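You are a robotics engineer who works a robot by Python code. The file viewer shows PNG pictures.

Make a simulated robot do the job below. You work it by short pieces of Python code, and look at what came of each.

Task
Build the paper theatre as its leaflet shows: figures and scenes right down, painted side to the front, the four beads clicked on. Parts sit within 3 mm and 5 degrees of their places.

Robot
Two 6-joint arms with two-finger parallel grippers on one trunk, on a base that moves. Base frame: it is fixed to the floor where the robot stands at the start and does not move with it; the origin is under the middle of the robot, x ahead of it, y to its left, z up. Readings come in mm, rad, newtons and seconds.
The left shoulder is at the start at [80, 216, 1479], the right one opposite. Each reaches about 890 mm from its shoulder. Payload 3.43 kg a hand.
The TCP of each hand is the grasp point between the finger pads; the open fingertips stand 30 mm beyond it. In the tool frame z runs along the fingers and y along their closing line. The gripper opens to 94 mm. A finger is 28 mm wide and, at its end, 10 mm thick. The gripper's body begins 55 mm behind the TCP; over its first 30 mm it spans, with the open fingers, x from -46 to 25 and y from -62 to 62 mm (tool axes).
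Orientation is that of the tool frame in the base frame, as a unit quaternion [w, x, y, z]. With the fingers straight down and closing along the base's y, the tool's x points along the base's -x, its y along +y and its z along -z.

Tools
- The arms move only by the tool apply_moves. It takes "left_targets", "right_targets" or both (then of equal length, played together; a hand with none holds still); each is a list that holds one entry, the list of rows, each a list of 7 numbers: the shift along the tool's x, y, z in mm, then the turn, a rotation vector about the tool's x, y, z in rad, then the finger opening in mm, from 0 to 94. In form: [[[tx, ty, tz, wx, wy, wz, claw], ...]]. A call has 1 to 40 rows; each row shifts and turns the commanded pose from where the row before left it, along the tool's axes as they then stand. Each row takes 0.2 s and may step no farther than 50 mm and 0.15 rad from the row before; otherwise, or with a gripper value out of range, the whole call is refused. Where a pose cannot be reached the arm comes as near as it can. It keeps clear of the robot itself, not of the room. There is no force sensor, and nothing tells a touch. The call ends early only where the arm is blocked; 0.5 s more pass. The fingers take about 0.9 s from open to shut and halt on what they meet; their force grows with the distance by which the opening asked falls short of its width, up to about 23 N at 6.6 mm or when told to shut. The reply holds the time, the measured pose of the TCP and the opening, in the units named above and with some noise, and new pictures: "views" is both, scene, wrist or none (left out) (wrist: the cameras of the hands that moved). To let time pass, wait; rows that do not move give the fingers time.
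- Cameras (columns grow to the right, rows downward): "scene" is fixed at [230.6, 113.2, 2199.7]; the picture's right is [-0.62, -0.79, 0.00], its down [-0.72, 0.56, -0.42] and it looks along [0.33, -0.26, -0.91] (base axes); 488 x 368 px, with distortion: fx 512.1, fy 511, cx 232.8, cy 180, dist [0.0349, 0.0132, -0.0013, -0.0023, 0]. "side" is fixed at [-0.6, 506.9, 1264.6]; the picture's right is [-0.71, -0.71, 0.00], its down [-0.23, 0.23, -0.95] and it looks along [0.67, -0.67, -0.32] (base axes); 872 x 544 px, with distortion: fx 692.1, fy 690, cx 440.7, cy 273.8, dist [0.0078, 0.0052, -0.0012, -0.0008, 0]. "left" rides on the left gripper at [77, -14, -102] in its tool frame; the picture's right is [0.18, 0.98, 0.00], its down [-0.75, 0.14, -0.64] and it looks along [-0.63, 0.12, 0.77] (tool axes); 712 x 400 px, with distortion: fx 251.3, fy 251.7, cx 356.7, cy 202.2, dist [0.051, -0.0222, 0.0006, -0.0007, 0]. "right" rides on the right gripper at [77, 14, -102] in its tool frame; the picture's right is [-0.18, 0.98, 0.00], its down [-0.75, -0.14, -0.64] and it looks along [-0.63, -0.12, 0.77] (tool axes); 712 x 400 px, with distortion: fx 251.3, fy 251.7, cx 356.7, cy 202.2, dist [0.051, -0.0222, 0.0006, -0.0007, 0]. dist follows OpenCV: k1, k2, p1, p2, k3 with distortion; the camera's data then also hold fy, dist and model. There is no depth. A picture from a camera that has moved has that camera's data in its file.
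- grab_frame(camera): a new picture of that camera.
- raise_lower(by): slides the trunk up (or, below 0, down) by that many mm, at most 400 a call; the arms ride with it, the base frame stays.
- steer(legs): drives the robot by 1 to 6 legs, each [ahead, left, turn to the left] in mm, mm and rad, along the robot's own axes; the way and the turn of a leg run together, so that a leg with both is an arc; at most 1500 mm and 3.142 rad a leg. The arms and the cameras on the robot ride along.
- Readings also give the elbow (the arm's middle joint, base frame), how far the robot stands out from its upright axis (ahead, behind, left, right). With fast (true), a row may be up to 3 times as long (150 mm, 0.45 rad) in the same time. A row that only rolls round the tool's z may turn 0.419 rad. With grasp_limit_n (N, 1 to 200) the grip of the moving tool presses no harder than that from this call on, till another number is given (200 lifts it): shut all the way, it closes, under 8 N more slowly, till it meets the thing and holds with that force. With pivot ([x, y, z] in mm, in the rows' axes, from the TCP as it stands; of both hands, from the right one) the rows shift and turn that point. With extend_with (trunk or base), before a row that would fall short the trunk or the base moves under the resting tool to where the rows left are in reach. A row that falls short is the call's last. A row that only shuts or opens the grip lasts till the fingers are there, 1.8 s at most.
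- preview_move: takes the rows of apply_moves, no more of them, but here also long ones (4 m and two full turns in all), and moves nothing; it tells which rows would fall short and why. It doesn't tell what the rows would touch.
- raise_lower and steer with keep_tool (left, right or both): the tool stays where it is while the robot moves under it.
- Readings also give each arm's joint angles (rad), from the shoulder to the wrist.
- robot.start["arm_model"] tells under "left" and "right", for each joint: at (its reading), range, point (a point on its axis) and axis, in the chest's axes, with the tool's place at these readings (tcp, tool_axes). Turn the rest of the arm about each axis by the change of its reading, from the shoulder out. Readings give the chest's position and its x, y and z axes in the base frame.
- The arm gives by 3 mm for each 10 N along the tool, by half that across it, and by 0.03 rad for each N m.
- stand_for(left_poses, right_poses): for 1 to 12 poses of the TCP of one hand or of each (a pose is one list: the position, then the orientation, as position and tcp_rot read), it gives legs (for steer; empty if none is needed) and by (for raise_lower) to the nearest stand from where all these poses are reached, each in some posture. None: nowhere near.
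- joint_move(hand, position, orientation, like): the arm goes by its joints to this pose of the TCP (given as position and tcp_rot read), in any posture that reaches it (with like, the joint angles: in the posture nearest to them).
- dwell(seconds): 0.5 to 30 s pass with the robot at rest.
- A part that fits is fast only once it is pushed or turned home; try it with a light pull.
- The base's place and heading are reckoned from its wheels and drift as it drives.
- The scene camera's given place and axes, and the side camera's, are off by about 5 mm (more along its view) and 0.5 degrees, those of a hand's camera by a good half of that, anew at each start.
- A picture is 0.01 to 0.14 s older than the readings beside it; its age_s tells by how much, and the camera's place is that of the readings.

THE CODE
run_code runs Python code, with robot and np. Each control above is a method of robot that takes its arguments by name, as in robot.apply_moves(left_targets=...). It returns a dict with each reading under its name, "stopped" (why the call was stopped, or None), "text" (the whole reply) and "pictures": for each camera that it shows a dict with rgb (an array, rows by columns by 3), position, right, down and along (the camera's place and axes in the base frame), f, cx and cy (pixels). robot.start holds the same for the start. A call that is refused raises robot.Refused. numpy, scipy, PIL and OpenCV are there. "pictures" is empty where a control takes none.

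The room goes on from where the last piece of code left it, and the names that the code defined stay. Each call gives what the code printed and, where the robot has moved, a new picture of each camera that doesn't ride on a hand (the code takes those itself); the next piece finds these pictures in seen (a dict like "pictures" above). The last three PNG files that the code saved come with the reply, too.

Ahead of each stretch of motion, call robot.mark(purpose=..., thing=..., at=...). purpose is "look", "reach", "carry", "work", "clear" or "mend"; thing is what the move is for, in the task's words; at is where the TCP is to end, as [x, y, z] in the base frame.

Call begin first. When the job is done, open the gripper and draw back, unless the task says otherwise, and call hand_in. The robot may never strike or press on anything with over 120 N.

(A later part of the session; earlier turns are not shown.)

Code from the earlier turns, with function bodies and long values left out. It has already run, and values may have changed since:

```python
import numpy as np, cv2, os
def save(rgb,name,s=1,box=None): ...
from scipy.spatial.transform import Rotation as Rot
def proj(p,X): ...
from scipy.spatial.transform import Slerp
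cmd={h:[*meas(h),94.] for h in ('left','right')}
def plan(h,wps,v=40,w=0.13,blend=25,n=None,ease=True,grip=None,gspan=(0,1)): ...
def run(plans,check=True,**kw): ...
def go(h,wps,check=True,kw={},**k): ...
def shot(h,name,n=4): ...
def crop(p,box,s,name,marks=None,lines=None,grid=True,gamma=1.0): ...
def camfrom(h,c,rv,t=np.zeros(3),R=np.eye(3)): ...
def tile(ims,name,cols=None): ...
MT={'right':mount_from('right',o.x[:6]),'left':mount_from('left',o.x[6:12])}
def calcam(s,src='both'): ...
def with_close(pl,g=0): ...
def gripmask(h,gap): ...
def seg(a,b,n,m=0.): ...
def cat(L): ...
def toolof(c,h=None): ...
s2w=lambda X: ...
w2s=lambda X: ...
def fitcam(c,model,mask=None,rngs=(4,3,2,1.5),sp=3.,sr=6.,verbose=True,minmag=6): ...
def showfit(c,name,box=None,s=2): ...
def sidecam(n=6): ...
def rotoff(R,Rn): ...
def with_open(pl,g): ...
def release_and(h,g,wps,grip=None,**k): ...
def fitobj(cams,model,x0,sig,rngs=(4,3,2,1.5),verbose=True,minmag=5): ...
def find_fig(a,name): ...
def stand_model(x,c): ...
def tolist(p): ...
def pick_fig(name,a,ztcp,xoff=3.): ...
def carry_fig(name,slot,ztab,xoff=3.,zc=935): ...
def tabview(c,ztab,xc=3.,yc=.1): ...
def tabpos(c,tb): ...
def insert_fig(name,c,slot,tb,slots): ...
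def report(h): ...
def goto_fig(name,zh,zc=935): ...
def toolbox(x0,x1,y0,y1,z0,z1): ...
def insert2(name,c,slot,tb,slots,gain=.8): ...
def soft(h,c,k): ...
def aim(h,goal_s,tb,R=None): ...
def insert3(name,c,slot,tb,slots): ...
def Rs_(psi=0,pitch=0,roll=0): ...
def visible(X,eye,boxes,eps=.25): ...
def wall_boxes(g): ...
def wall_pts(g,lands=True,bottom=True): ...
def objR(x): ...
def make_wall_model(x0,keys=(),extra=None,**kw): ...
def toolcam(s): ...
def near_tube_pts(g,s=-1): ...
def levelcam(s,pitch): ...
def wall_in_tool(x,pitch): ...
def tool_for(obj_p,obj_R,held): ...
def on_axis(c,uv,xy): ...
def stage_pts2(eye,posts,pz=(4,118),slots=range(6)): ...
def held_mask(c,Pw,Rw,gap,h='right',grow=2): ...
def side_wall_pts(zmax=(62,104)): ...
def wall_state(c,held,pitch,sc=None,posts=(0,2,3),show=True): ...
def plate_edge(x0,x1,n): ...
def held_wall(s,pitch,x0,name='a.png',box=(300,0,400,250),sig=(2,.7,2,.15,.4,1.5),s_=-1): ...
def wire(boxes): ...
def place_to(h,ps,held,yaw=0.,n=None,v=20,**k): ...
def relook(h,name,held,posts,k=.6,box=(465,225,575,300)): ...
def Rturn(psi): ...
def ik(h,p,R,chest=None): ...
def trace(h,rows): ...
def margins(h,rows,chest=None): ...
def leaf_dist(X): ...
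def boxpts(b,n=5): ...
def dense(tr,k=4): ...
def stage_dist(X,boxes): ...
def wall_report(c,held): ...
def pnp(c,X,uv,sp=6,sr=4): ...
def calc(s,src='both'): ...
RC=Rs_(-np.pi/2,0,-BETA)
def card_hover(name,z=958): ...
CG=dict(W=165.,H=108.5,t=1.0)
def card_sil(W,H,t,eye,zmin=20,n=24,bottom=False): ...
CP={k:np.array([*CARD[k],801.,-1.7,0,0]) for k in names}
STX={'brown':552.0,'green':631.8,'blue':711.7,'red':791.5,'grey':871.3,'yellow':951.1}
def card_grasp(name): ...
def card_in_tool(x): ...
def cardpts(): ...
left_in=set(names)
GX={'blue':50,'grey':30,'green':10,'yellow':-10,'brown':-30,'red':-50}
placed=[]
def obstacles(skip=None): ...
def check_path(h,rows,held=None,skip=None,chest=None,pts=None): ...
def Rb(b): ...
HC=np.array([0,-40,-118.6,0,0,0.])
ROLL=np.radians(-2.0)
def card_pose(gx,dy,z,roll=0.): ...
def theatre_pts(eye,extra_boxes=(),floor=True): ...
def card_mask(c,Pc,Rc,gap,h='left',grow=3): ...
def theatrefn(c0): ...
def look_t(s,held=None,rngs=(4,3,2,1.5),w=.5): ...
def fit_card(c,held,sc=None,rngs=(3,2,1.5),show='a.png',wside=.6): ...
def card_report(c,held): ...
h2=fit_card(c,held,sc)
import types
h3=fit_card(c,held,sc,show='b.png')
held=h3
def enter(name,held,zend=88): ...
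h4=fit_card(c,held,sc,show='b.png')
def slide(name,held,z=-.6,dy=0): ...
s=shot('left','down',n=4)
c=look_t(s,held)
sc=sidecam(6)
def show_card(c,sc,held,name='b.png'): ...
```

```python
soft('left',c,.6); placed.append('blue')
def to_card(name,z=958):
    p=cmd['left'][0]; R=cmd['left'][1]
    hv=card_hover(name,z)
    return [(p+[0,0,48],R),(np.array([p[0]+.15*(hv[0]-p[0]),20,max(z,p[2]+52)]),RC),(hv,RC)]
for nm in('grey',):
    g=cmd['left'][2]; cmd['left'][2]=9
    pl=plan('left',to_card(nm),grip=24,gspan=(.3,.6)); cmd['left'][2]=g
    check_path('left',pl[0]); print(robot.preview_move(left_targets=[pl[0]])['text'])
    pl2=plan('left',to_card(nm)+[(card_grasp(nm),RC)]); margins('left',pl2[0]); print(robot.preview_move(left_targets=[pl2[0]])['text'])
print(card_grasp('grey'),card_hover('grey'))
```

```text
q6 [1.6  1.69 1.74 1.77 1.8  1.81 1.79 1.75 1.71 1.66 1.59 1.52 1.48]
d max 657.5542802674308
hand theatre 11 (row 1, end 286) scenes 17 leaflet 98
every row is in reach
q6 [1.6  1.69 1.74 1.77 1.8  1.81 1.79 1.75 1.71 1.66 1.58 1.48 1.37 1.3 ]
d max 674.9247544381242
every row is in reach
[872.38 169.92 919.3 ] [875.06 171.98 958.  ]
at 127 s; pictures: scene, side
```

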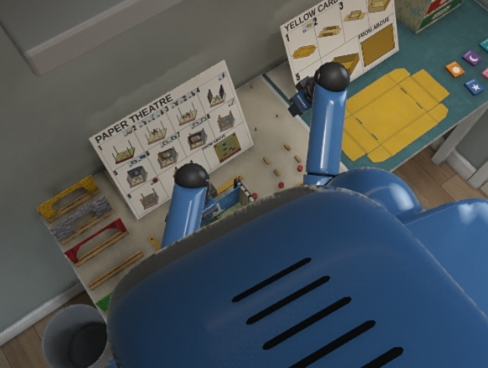

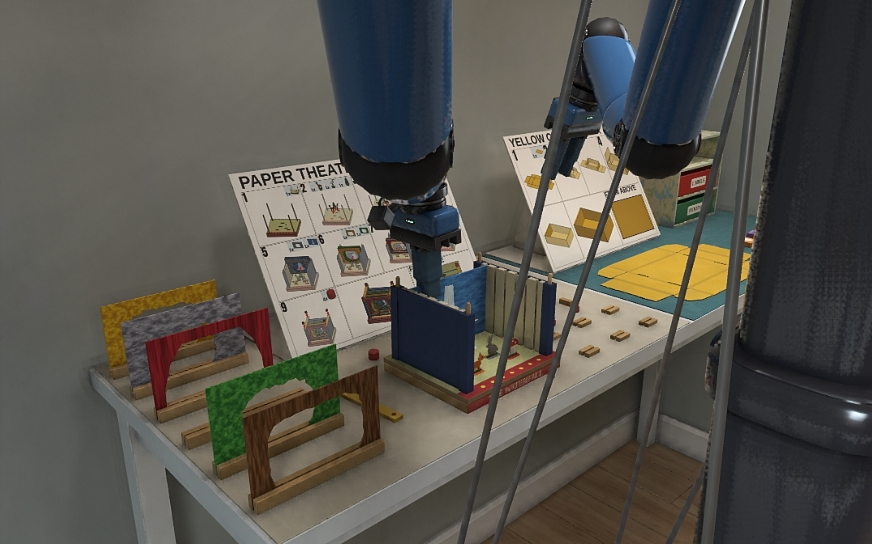

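```python
def to_card(name,z=958):
    p=cmd['left'][0]; R=cmd['left'][1]
    hv=card_hover(name,z); hv[0]=STX[name]+1.5
    return [(p+[0,0,56],R),(np.array([p[0]+.15*(hv[0]-p[0]),20,max(z,p[2]+52)]),RC),(hv,RC)]
wps=to_card('grey')
robot.mark(purpose='clear',thing='blue scene',at=tolist(wps[0][0]))
robot.mark(purpose='reach',thing='grey scene',at=tolist(wps[-1][0]))
r=release_and('left',8,wps,grip=24,gspan=(.3,.6),blend=18)
s=shot('left','grey hover',n=4); c=calc(s); sc=sidecam(4)
crop(c,(156,0,556,300),3,'a.png'); crop(sc,(80,180,560,460),3,'b.png',grid=False)
```

```text
left t 130.9 at [870.2 181.3 957. ] off cmd [-2.6   9.32 -1.  ] gap 23.7 q [-0.119, 0.686, 0.0, 0.81, 0.086, -1.496, -1.482] chest z 1478.6 stopped None
shot 71 grey hover cam in tool [  78.03  -14.41 -100.34]
at 131 s; pictures: scene, side, a.png, b.png
```

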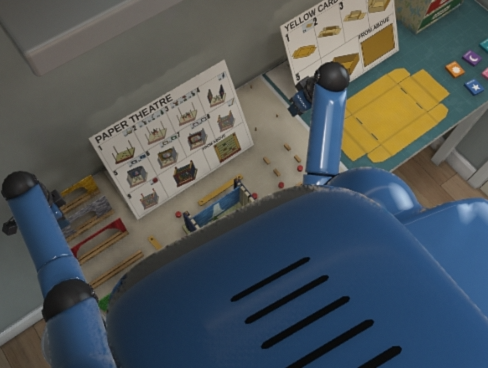

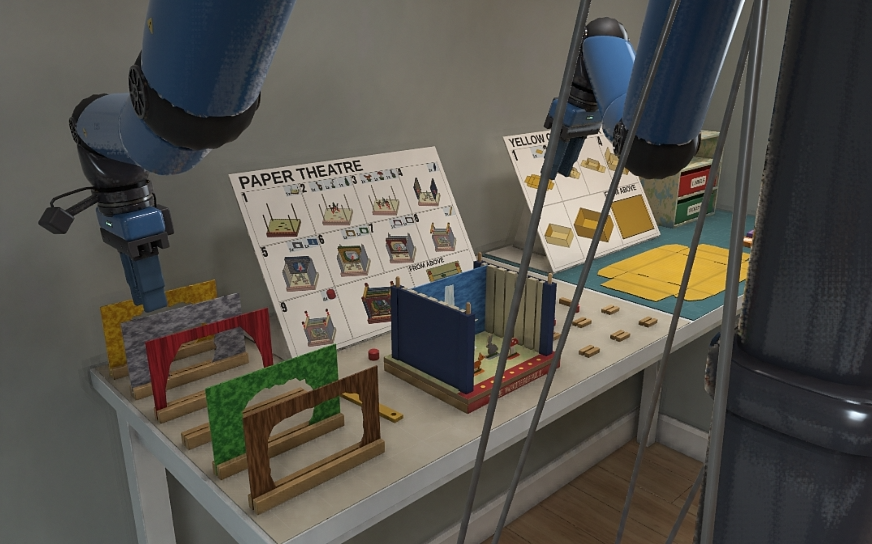

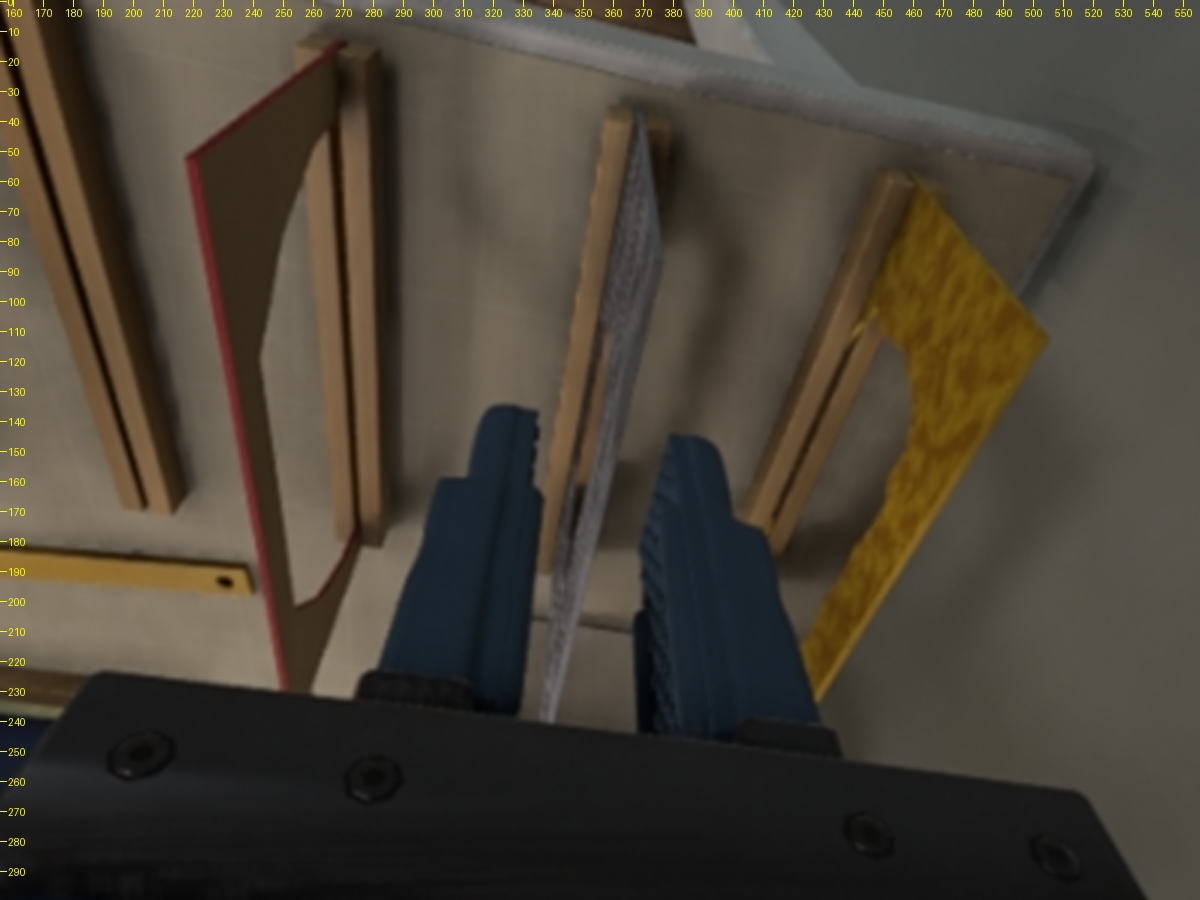

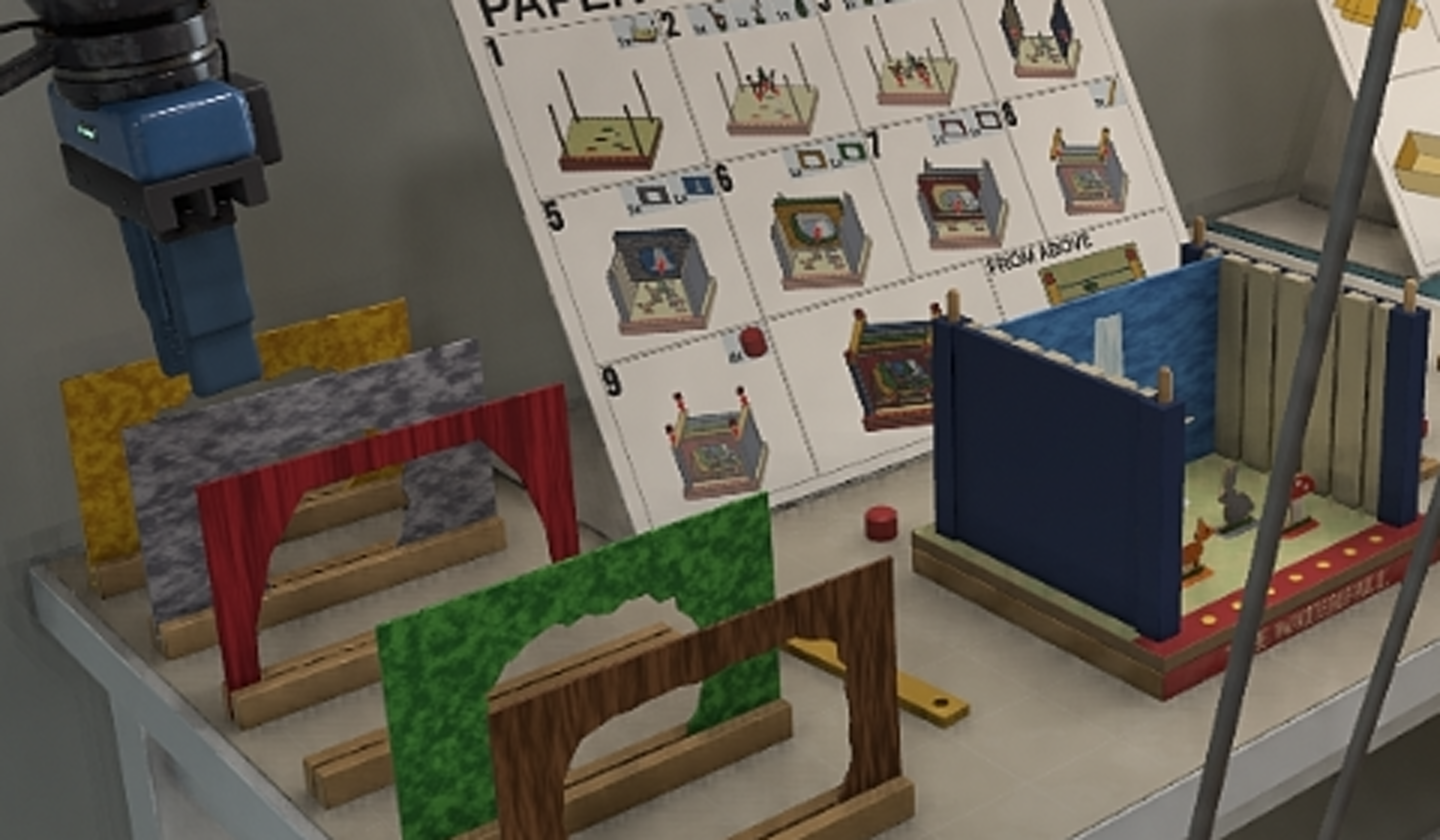

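```python
def cardsfn(names):
    def f(c):
        L=[]
        for k in names:
            x=CP[k]; R=objR(x); X,T=card_sil(CG['W'],CG['H'],1,(c['position']-x[:3])@R,zmin=20,n=40); L.append((X@R.T+x[:3],T@R.T))
        return cat(L)
    return f
def look_c(s,names,w=.5):
    h=s['hand']; c1=calc(s); t=w*cmd[h][0]+(1-w)*c1['tool'][0]; R=Rot.from_matrix([cmd[h][1],c1['tool'][1]]).mean().as_matrix()
    c=camfrom(h,*MT[h],t,R); c.update(rgb=s['rgb'],hand=h)
    c=fitcam(c,cardsfn(names),gripmask(h,s['gap']),rngs=(4,3,2,1.5),sp=2,sr=4,minmag=4); c['hand']=h; c['tool']=toolof(c); s['vis']=c
    print('  TCP',c['tool'][0],'minus cmd',(c['tool'][0]-cmd[h][0]),rotoff(c['tool'][1],cmd[h][1]),'minus reading',c['tool'][0]-calcam(s)['tool'][0]); return c
c=look_c(s,['red','grey','yellow']); showfit(c,'a.png',box=(156,0,556,300),s=3)
```

```text
fit d [-0.06  2.13 -1.85  0.64 11.88  4.44] n 193 med err 0.14 inl 0.92
  TCP [871.35 176.41 954.58] minus cmd [-1.45  4.42 -3.42] [ 2.22 16.32  7.27] minus reading [ 1.32 -5.27 -1.61]
at 131 s; pictures: a.png
```

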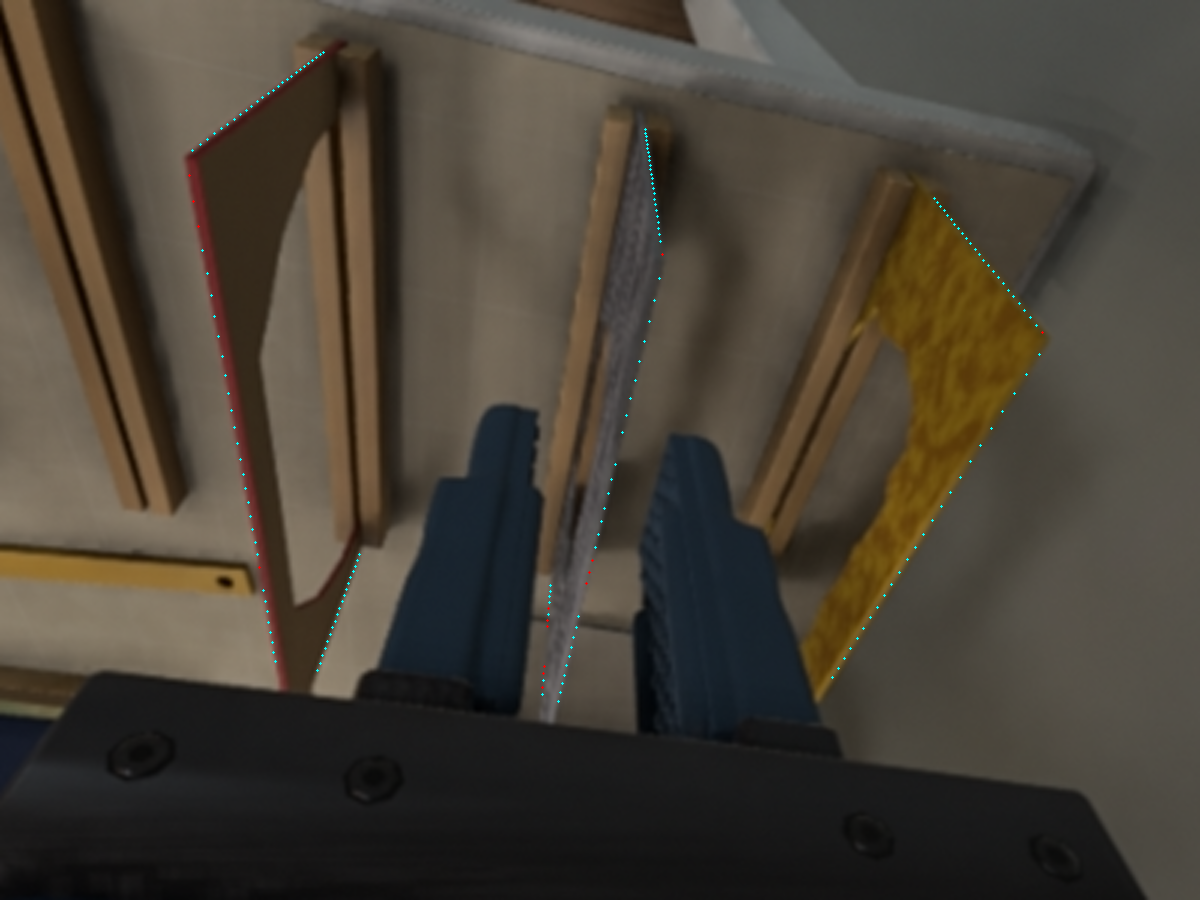

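```python
def grip_card(name,c,k=.85):
    soft('left',c,k); g=card_grasp(name)
    robot.mark(purpose='reach',thing=name+' scene',at=tolist(g))
    r=run({'left':with_close(plan('left',[(g,RC)],v=14,grip=14,gspan=(.5,1)))})
    s=shot('left',name+' gripped',n=4); return s
s=grip_card('grey',c)
c=look_c(s,['red','yellow']); sc=sidecam(6)
t,R=c['tool']; x=CP['grey']; P0=np.array([STX['grey'],x[1],800.7]); R0_=R@card_in_tool(HC)[1]
hg=(R.T@(P0-t),R.T@R0_); print(hg, card_in_tool(HC))
hg=(np.array([hg[0][0],0.3,hg[0][2]]),hg[1])
crop(c,(156,0,556,300),3,'a.png'); show_card(c,sc,hg)
```

```text
left t 133.5 at [870.3 172.6 921.7] off cmd [-2.08  2.68  2.4 ] gap 1.1 q [-0.133, 0.733, 0.0, 0.607, 0.086, -1.323, -1.489] chest z 1478.6 stopped None
shot 72 grey gripped cam in tool [  79.15  -13.05 -102.1 ]
fit d [-1.51 -1.33  1.04  2.48 -0.66  7.79] n 105 med err 0.15 inl 0.81
  TCP [871.5  168.09 920.85] minus cmd [-0.88 -1.83  1.55] [ 3.94 -5.94  8.32] minus reading [ 0.83 -5.49 -0.87]
(array([-28.04,  -0.19, 122.9 ]), array([[-0.  ,  1.  , -0.09],
       [ 1.  ,  0.  , -0.  ],
       [ 0.  , -0.09, -1.  ]])) (array([-29.51,  -0.  , 121.63]), array([[-0.  ,  1.  , -0.09],
       [ 1.  ,  0.  , -0.  ],
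       [ 0.  , -0.09, -1.  ]]))
at 133 s; pictures: scene, side, a.png, b.png
```

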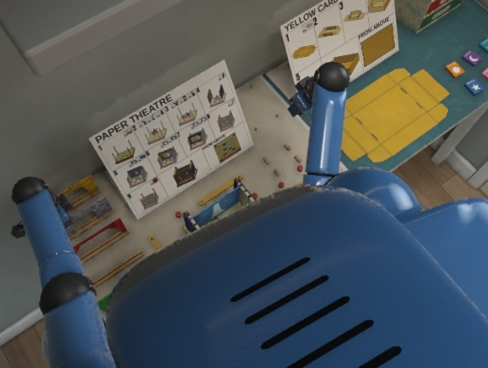

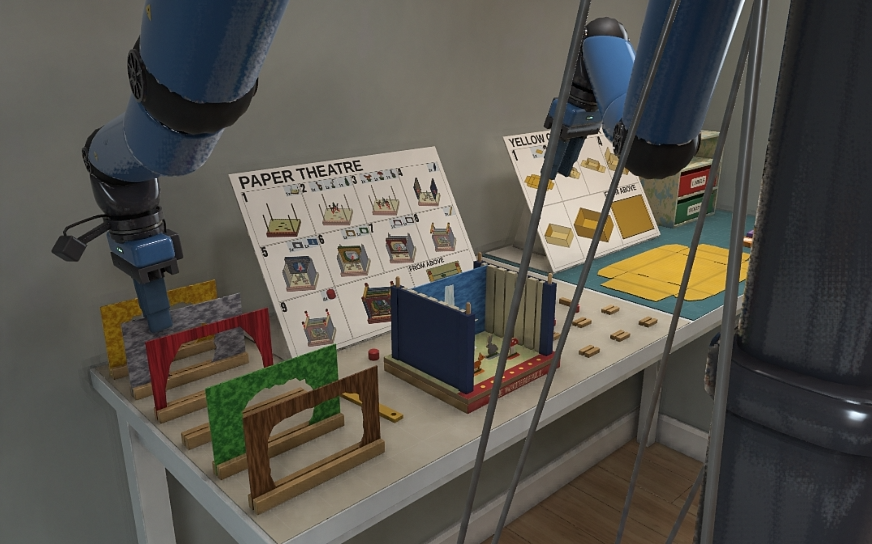

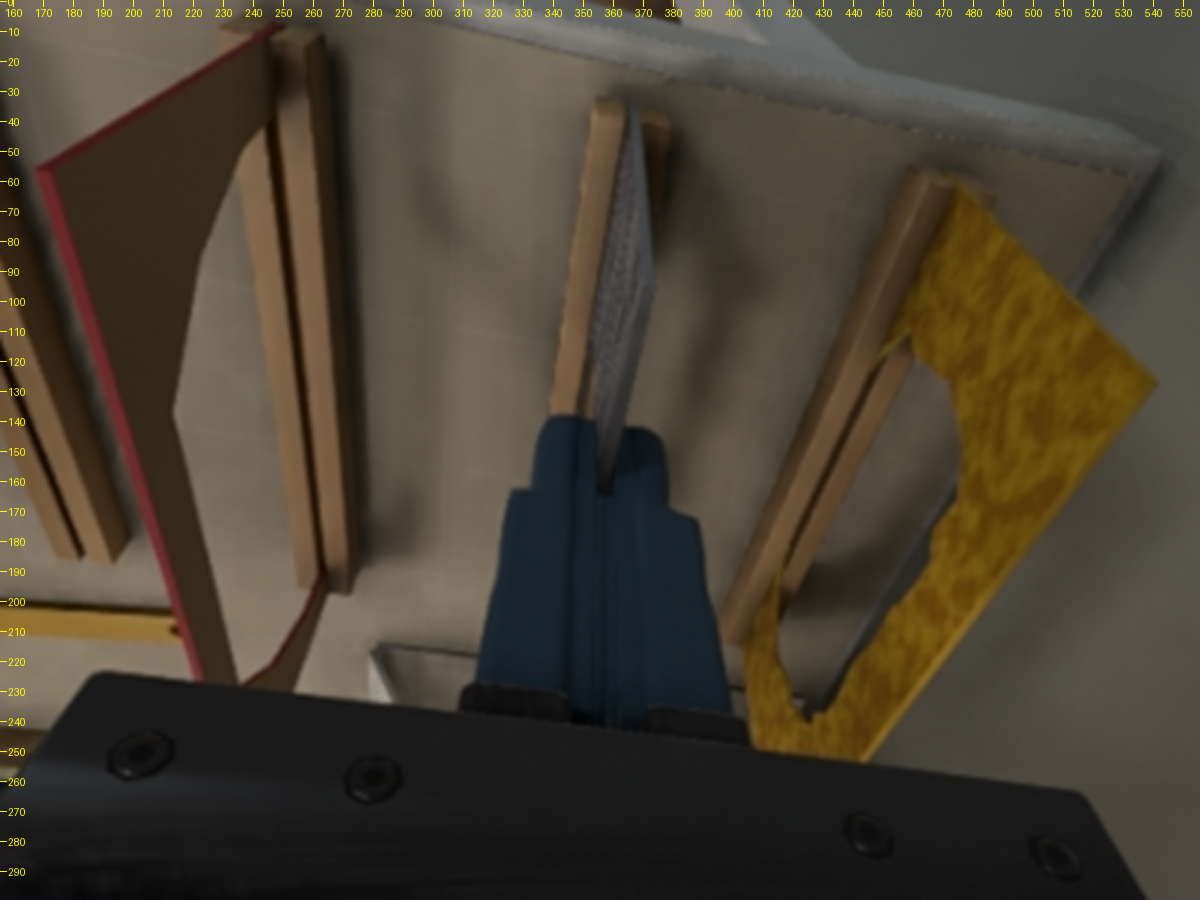

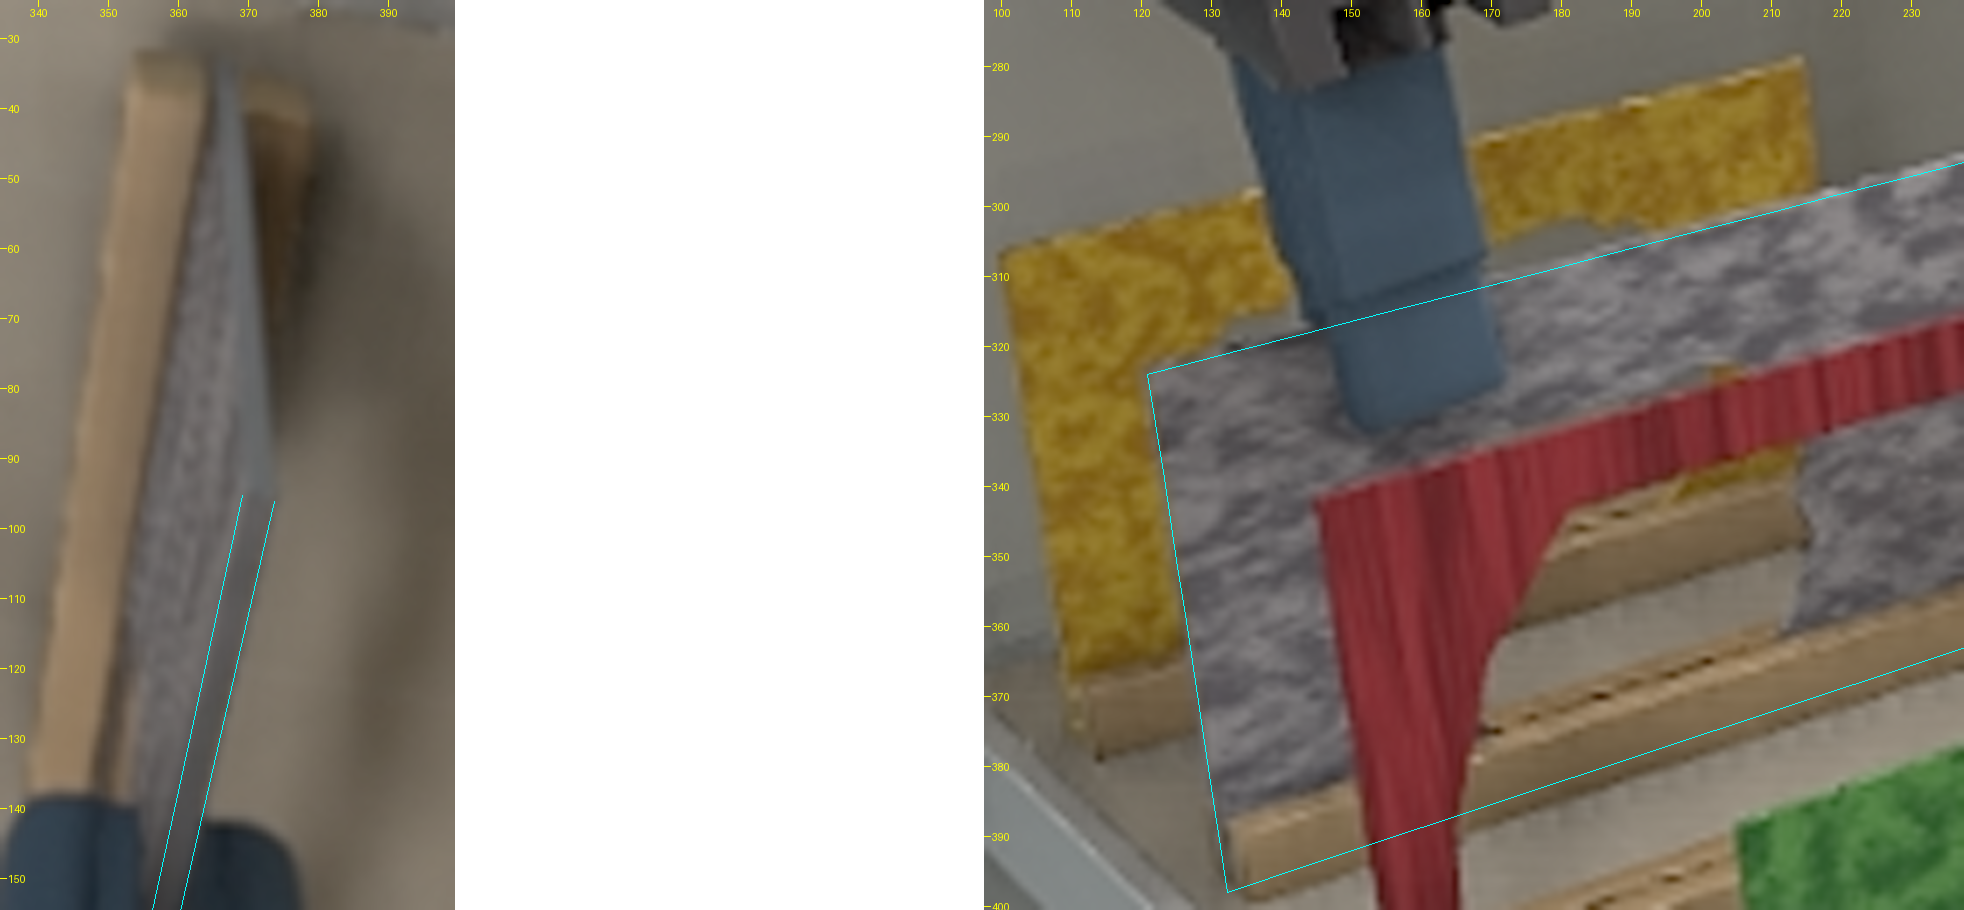

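```python
soft('left',c,.5); held=hg
def carry_wps(name,held,over=True,zh=117.5):
    p,R=cmd['left'][:2]; gx=GX[name]
    hv=tool_for(*card_pose(gx,-1.,zh,ROLL),held); a=s2w([gx,0,0])
    xg=lambda y:s2w([gx,y+175,0])[0]
    W_=[(p+[0,0,45],R)]
    if over: W_+=[(p+[-8,-4,130],Rb(9)),(np.array([xg(60)+10,60,1068]),Rb(15))]
    else: W_+=[(np.array([p[0],p[1]-20,1045]),Rb(12)),(np.array([xg(40),40,1068]),Rb(15))]
    W_+=[(hv[0]+[0,8,14],Rb(12)),hv]
    return W_
pl=plan('left',carry_wps('grey',held),v=40,blend=25); print(len(pl[0])); check_path('left',pl[0],held,'grey'); print(robot.preview_move(left_targets=[pl[0]])['text'])
for p,R in trace('left',pl[0]):
    print(p, [w2s(p+R@(held[0]+held[1]@[0,s_*82.9,0])) for s_ in(1,-1)])
```

```text
16
q6 [1.42 1.57 1.71 1.81 1.88 1.94 1.97 2.   2.02 2.01 1.99 1.96 1.94 1.9  1.89 1.89]
d max 661.9720812881835
held theatre 7 (row 15, end 7) scenes 22 leaflet 28
hand theatre 89 (row 15, end 89) scenes 59 leaflet 124
every row is in reach
[871.94 169.01 941.61] [array([248.87, 395.6 ,  -0.2 ]), array([250.25, 229.81,  -0.87])]
[870.43 168.25 980.28] [array([247.33, 393.18,  37.87]), array([248.45, 227.39,  39.45])]
[ 866.81  166.44 1019.61] [array([243.61, 387.17,  75.81]), array([244.1 , 221.52,  83.  ])]
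[ 854.24  159.99 1048.25] [array([231.09, 376.66, 103.33]), array([231.09, 211.31, 115.53])]
[ 821.72  143.2  1053.8 ] [array([199.03, 356.79, 108.26]), array([199.03, 191.69, 123.42])]
[ 787.04  125.28 1056.85] [array([164.85, 335.74, 110.75]), array([164.85, 170.93, 128.85])]
[ 752.36  107.37 1059.91] [array([130.67, 314.67, 113.27]), array([130.67, 150.21, 134.32])]
[ 717.68   89.46 1062.97] [array([ 96.49, 293.59, 115.84]), array([ 96.49, 129.54, 139.82])]
[ 683.     71.55 1066.03] [array([ 62.3 , 272.51, 118.45]), array([ 62.3 , 108.91, 145.35])]
[ 660.47   45.48 1068.47] [array([ 40.49, 244.89, 120.7 ]), array([ 40.49,  81.5 , 148.86])]
[ 656.23    7.15 1069.98] [array([ 37.29, 207.84, 122.48]), array([ 37.29,  44.15, 148.84])]
[ 652.98  -31.84 1071.44] [array([ 35.09, 170.15, 124.21]), array([ 35.09,   6.18, 148.77])]
[ 649.72  -70.83 1072.9 ] [array([ 32.89, 132.46, 125.97]), array([ 32.89, -31.77, 148.73])]
[ 646.36 -111.36 1074.04] [array([ 30.62,  93.23, 127.42]), array([ 30.62, -71.24, 148.37])]
[ 645.12 -129.9  1068.06] [array([ 29.89,  80.51, 122.94]), array([ 29.89, -84.77, 136.1 ])]
[ 645.12 -133.96 1060.96] [array([ 30. ,  81.9, 117.5]), array([ 30.  , -83.8 , 123.29])]
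at 133 s; pictures: scene, side
```

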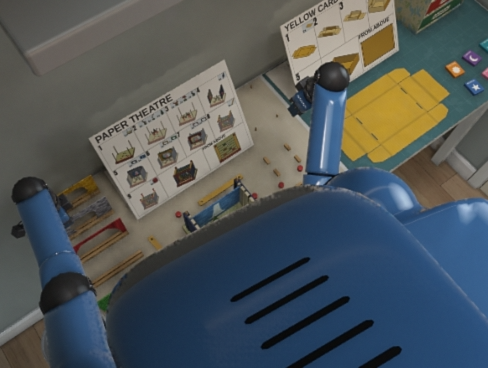

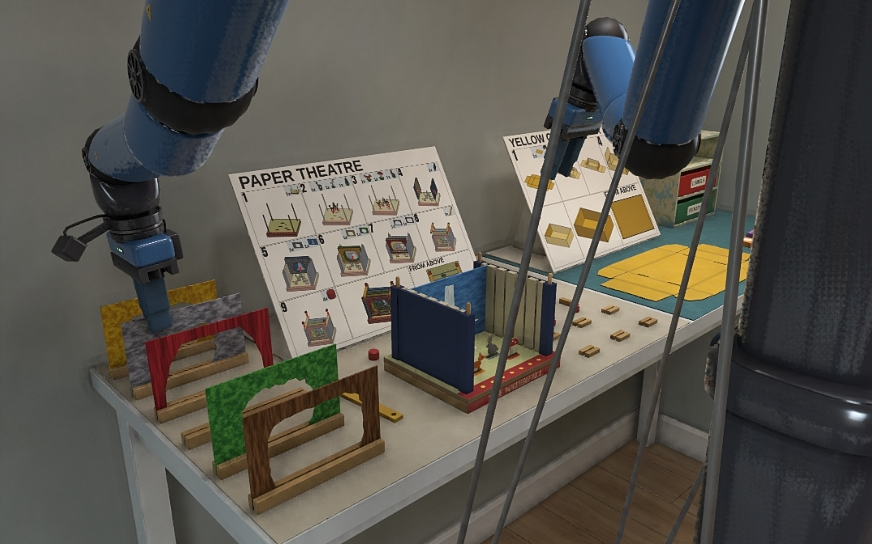

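```python
def carry_wps(name,held,over=True,zh=117.5):
    p,R=cmd['left'][:2]; gx=GX[name]
    hv=tool_for(*card_pose(gx,-1.,zh,ROLL),held)
    xg=lambda y:s2w([gx,y+175,0])[0]
    W_=[(p+[0,0,45],R)]
    if over: W_+=[(p+[-8,-4,130],Rb(9)),(np.array([xg(50)+8,50,1060]),Rb(15))]
    else: W_+=[(np.array([p[0],p[1]-20,1040]),Rb(12)),(np.array([xg(40),40,1060]),Rb(15))]
    W_+=[(hv[0]+[0,8,14],Rb(12)),hv]
    return W_
def carry_card(name,held,wps,**k):
    pl=plan('left',wps,v=40,blend=25); check_path('left',pl[0],held,name)
    robot.mark(purpose='carry',thing=name+' scene',at=tolist(wps[-1][0])); r=run({'left':pl},**k); left_in.discard(name)
def hover_look(name,held):
    s=shot('left',name+' over groove',n=5); c=look_t(s,held); sc=sidecam(6)
    h=fit_card(c,held,sc,show='b.png'); card_report(c,h); showfit(c,'a.png',box=(156,0,556,300),s=3); return c,h
carry_card('grey',held,carry_wps('grey',held))
c,h2=hover_look('grey',held)
```

```text
q6 [1.42 1.57 1.7  1.81 1.88 1.92 1.96 1.98 1.99 1.99 1.97 1.95 1.93 1.9  1.89 1.89]
d max 662.0362455145558
held theatre 7 (row 15, end 7) scenes 20 leaflet 28
hand theatre 89 (row 15, end 89) scenes 58 leaflet 124
left t 137.1 at [ 639.1 -129.1 1063.1] off cmd [-6.02  4.86  2.14] gap 1.1 q [-0.831, 0.456, 0.0, 1.539, 0.091, -1.901, -0.747] chest z 1478.6 stopped None
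shot 73 grey over groove cam in tool [  77.71  -13.28 -101.87]
fit d [ -3.14   0.87   1.31   1.67  -7.81 -13.15] n 393 med err 0.13 inl 0.91
  TCP [ 23.98  42.62 240.64] minus cmd [-5.72  0.77  1.68] [ -0.92  -9.37 -18.5 ] minus reading [-0.03 -4.41 -0.22]
  card fit [ 0.24  1.02 -0.76  2.54  0.54  5.46] med 0.15
  corners [ 25.97  83.56 118.57] [ 23.76 -82.13 124.04] rot [-33.27  -7.56 -13.2 ]
at 137 s; pictures: scene, side, b.png, a.png
```

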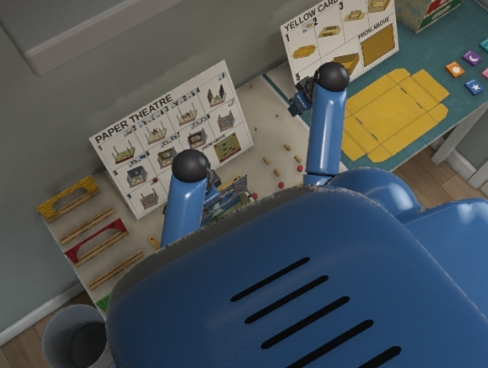

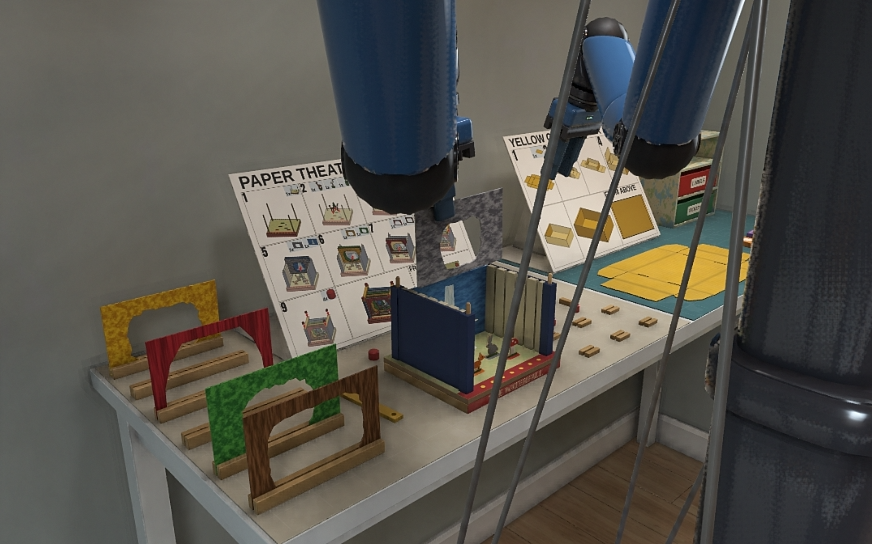

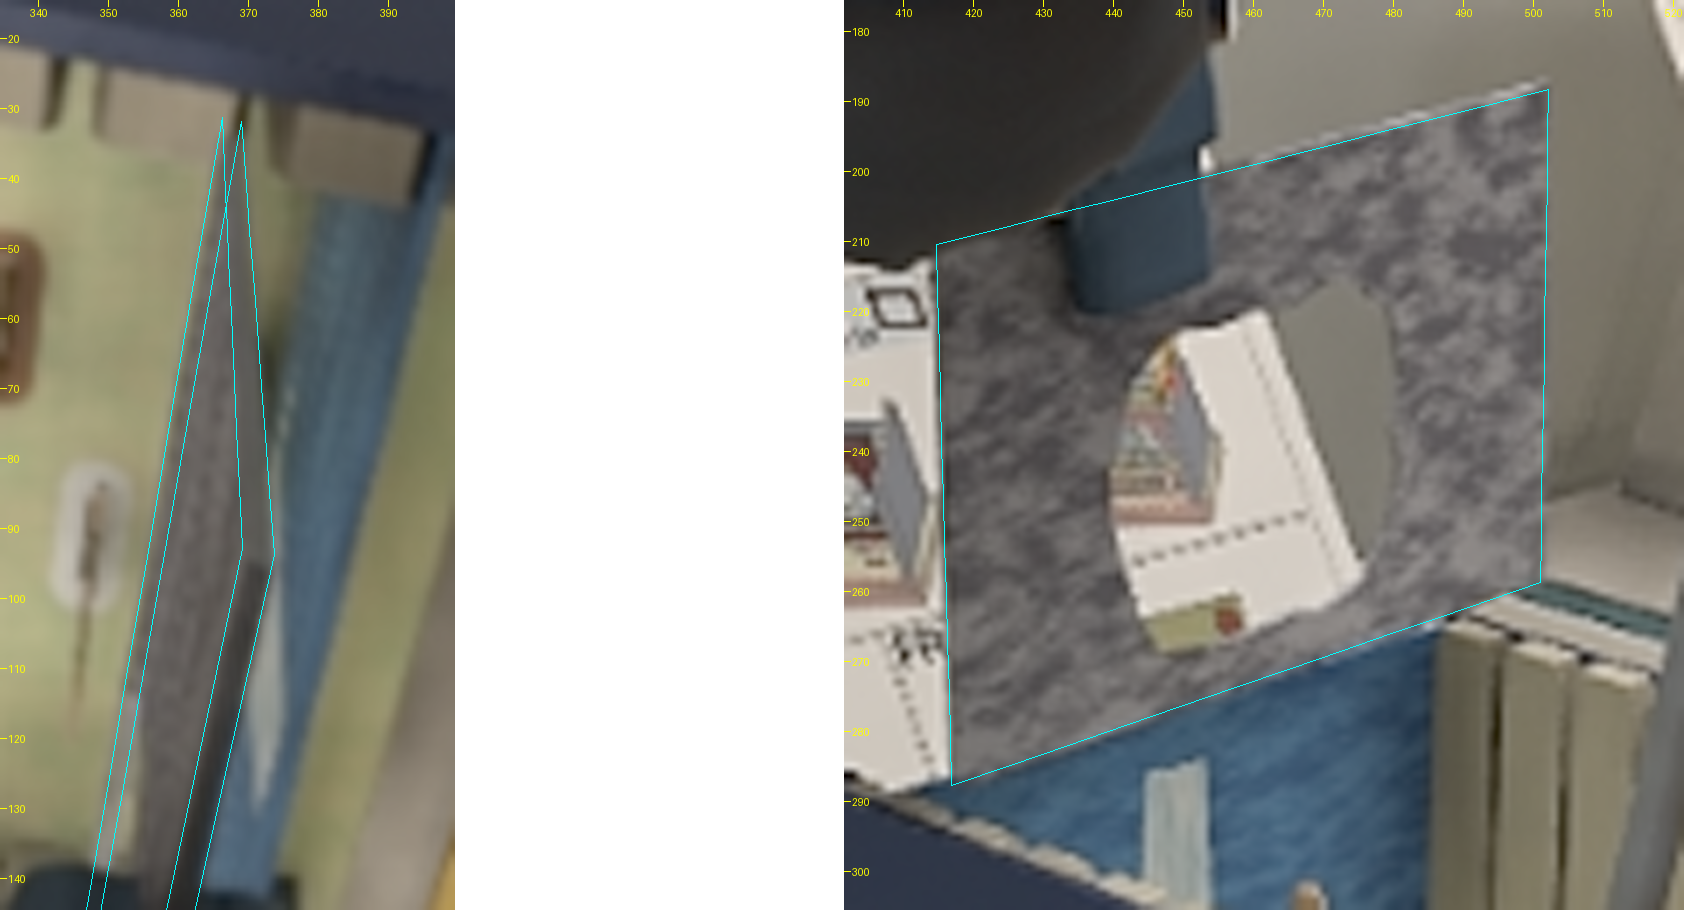

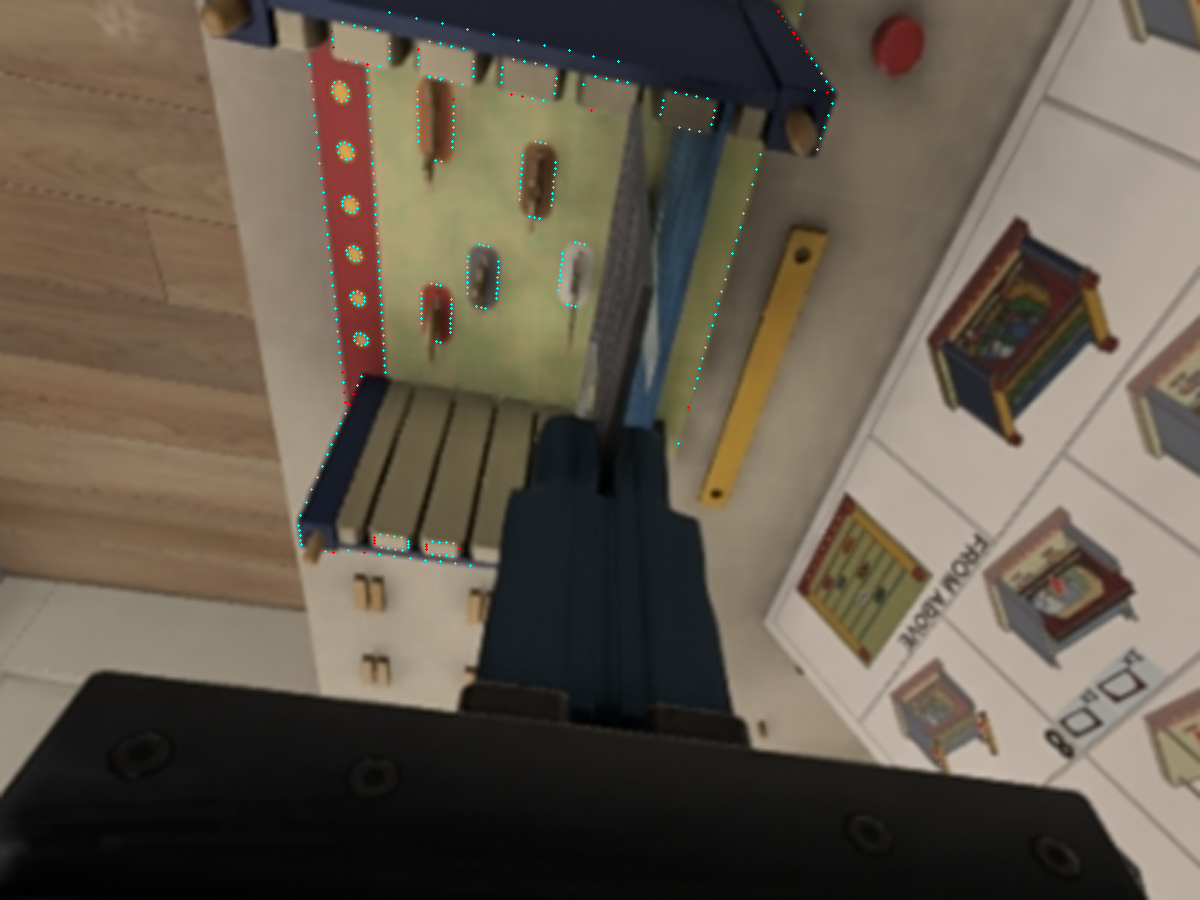

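```python
def mix(a,b,k=.5): return (1-k)*a[0]+k*b[0],Slerp([0,1],Rot.from_matrix([a[1],b[1]]))(k).as_matrix()
held=mix(hg,h2,.6); soft('left',c,.9)
wp=tool_for(*card_pose(30,-.8,113,ROLL),held)
robot.mark(purpose='carry',thing='grey scene',at=tolist(wp[0])); go('left',[wp],n=3)
c,h2=hover_look('grey',held); card_report(c,held)
```

```text
left t 137.9 at [ 646.  -131.  1057.4] off cmd [0.94 3.17 0.52] gap 1.1 q [-0.824, 0.466, 0.0, 1.504, 0.089, -1.876, -0.74] chest z 1478.6 stopped None
shot 74 grey over groove cam in tool [  79.01  -12.47 -102.47]
fit d [-0.83  0.19  0.24  2.14 -6.43 -2.4 ] n 405 med err 0.13 inl 0.90
  TCP [ 30.83  41.47 234.82] minus cmd [ 1.18 -0.17 -0.06] [ 0.87 -7.97  2.02] minus reading [-0.59 -4.36 -0.72]
  card fit [ 0.07  0.84 -0.31  0.96  0.99  1.16] med 0.16
  corners [ 32.04  82.89 112.73] [ 32.52 -82.82 118.18] rot [-33.04  -6.07   3.03]
  corners [ 32.07  82.06 112.99] [ 32.36 -83.65 118.6 ] rot [-34.02  -7.06   1.88]
at 138 s; pictures: scene, side, b.png, a.png
```

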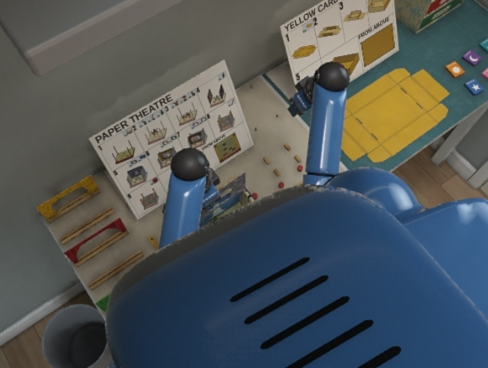

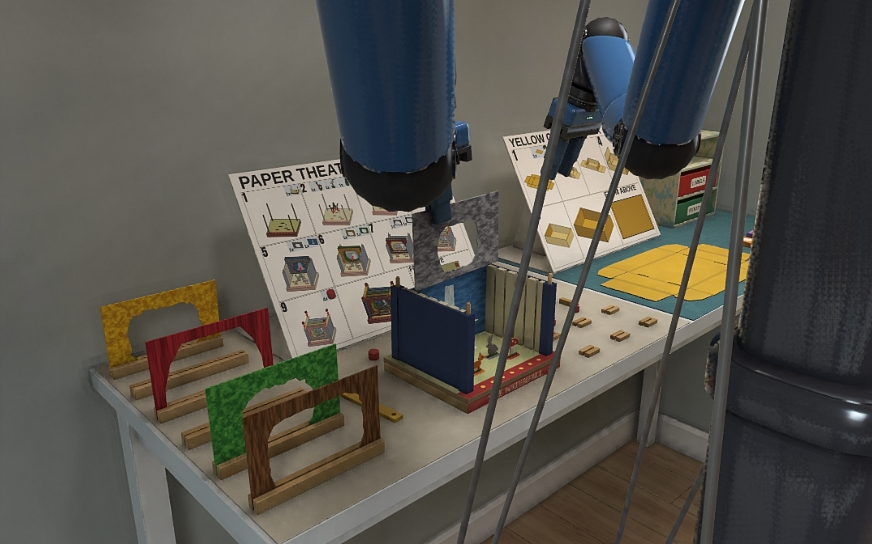

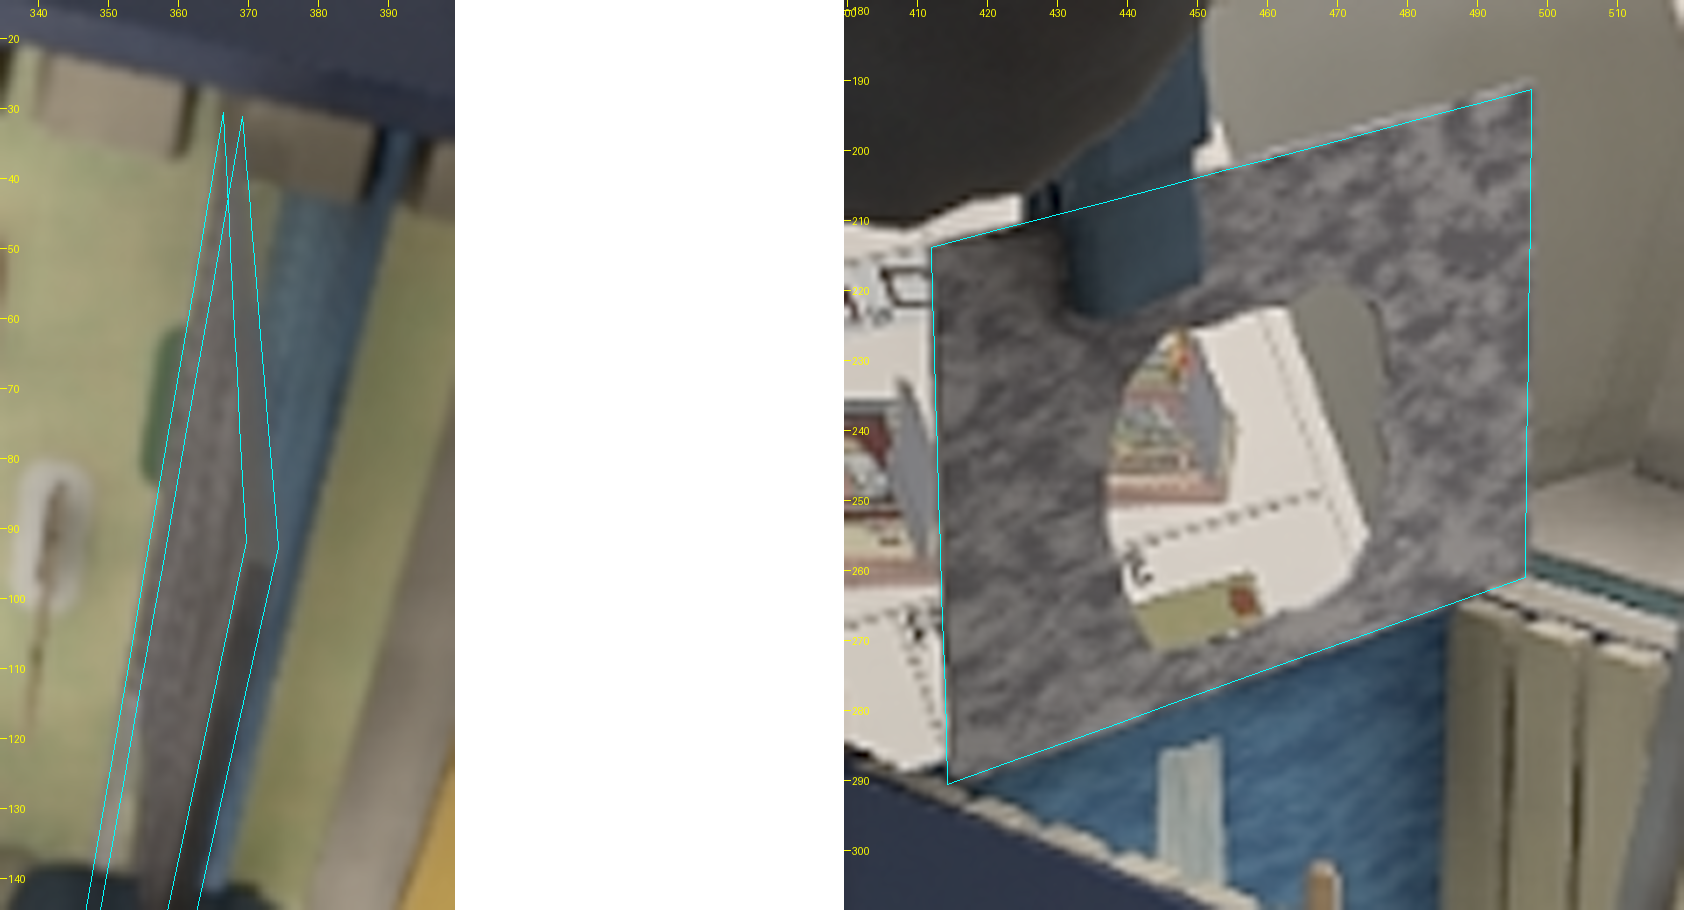

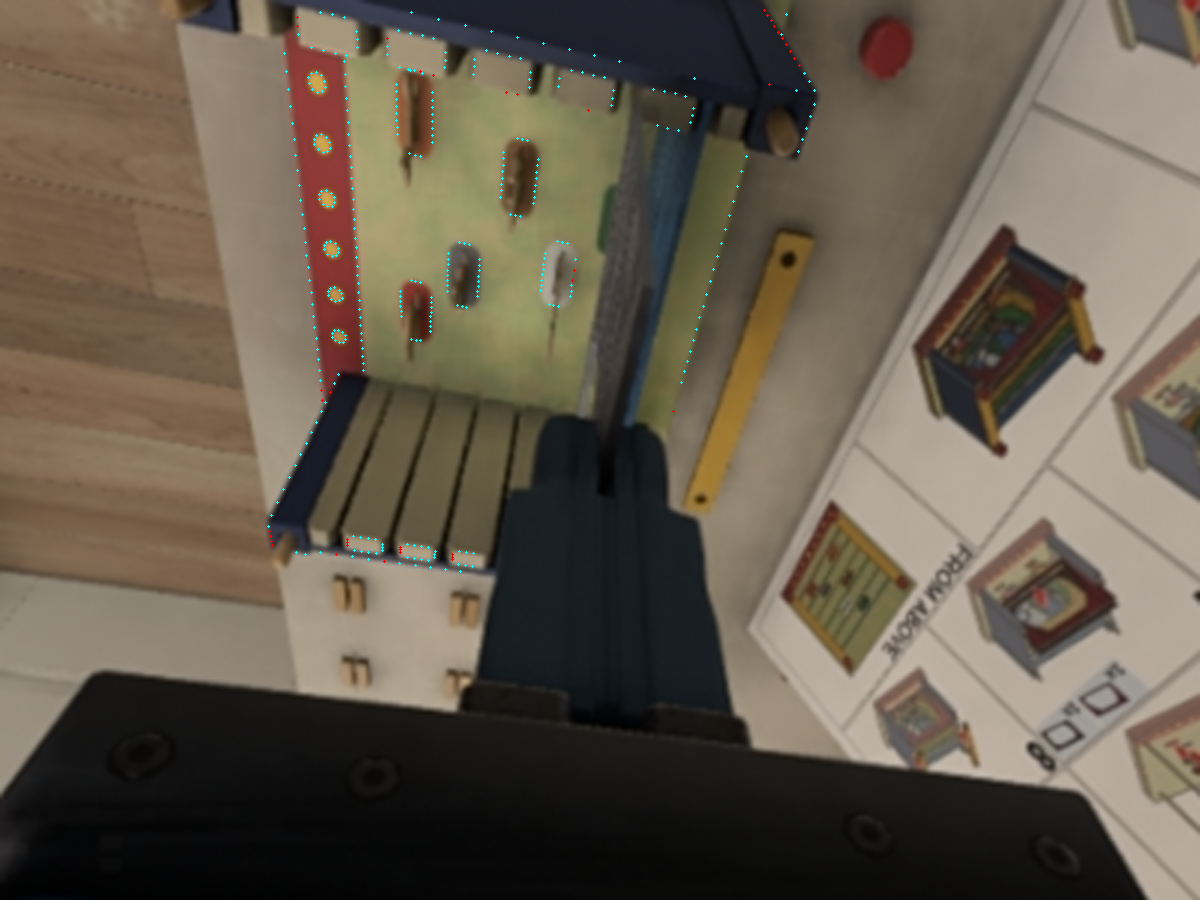

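```python
held=mix(hg,held,.6); soft('left',c,.8)
r=enter('grey',held)
s=shot('left','in',n=4); c=look_t(s,held); card_report(c,held); sc=sidecam(6)
show_card(c,sc,held); showfit(c,'a.png',box=(156,0,556,300),s=3)
```

```text
left t 139.6 at [ 645.7 -132.2 1031.3] off cmd [0.71 5.23 1.07] gap 1.1 q [-0.834, 0.471, 0.0, 1.412, 0.072, -1.826, -0.74] chest z 1478.6 stopped None
shot 75 in cam in tool [  78.82  -14.29 -100.72]
fit d [ 0.13  0.02  0.81  3.48  1.95 -3.28] n 411 med err 0.13 inl 0.89
  TCP [ 30.34  39.14 208.37] minus cmd [0.68 0.75 0.14] [1.97 7.66 0.75] minus reading [ 0.12 -5.4  -0.17]
  corners [29.72 83.86 88.22] [ 29.84 -81.94  87.92] rot [1.97 7.66 0.75]
at 140 s; pictures: scene, side, b.png, a.png
```

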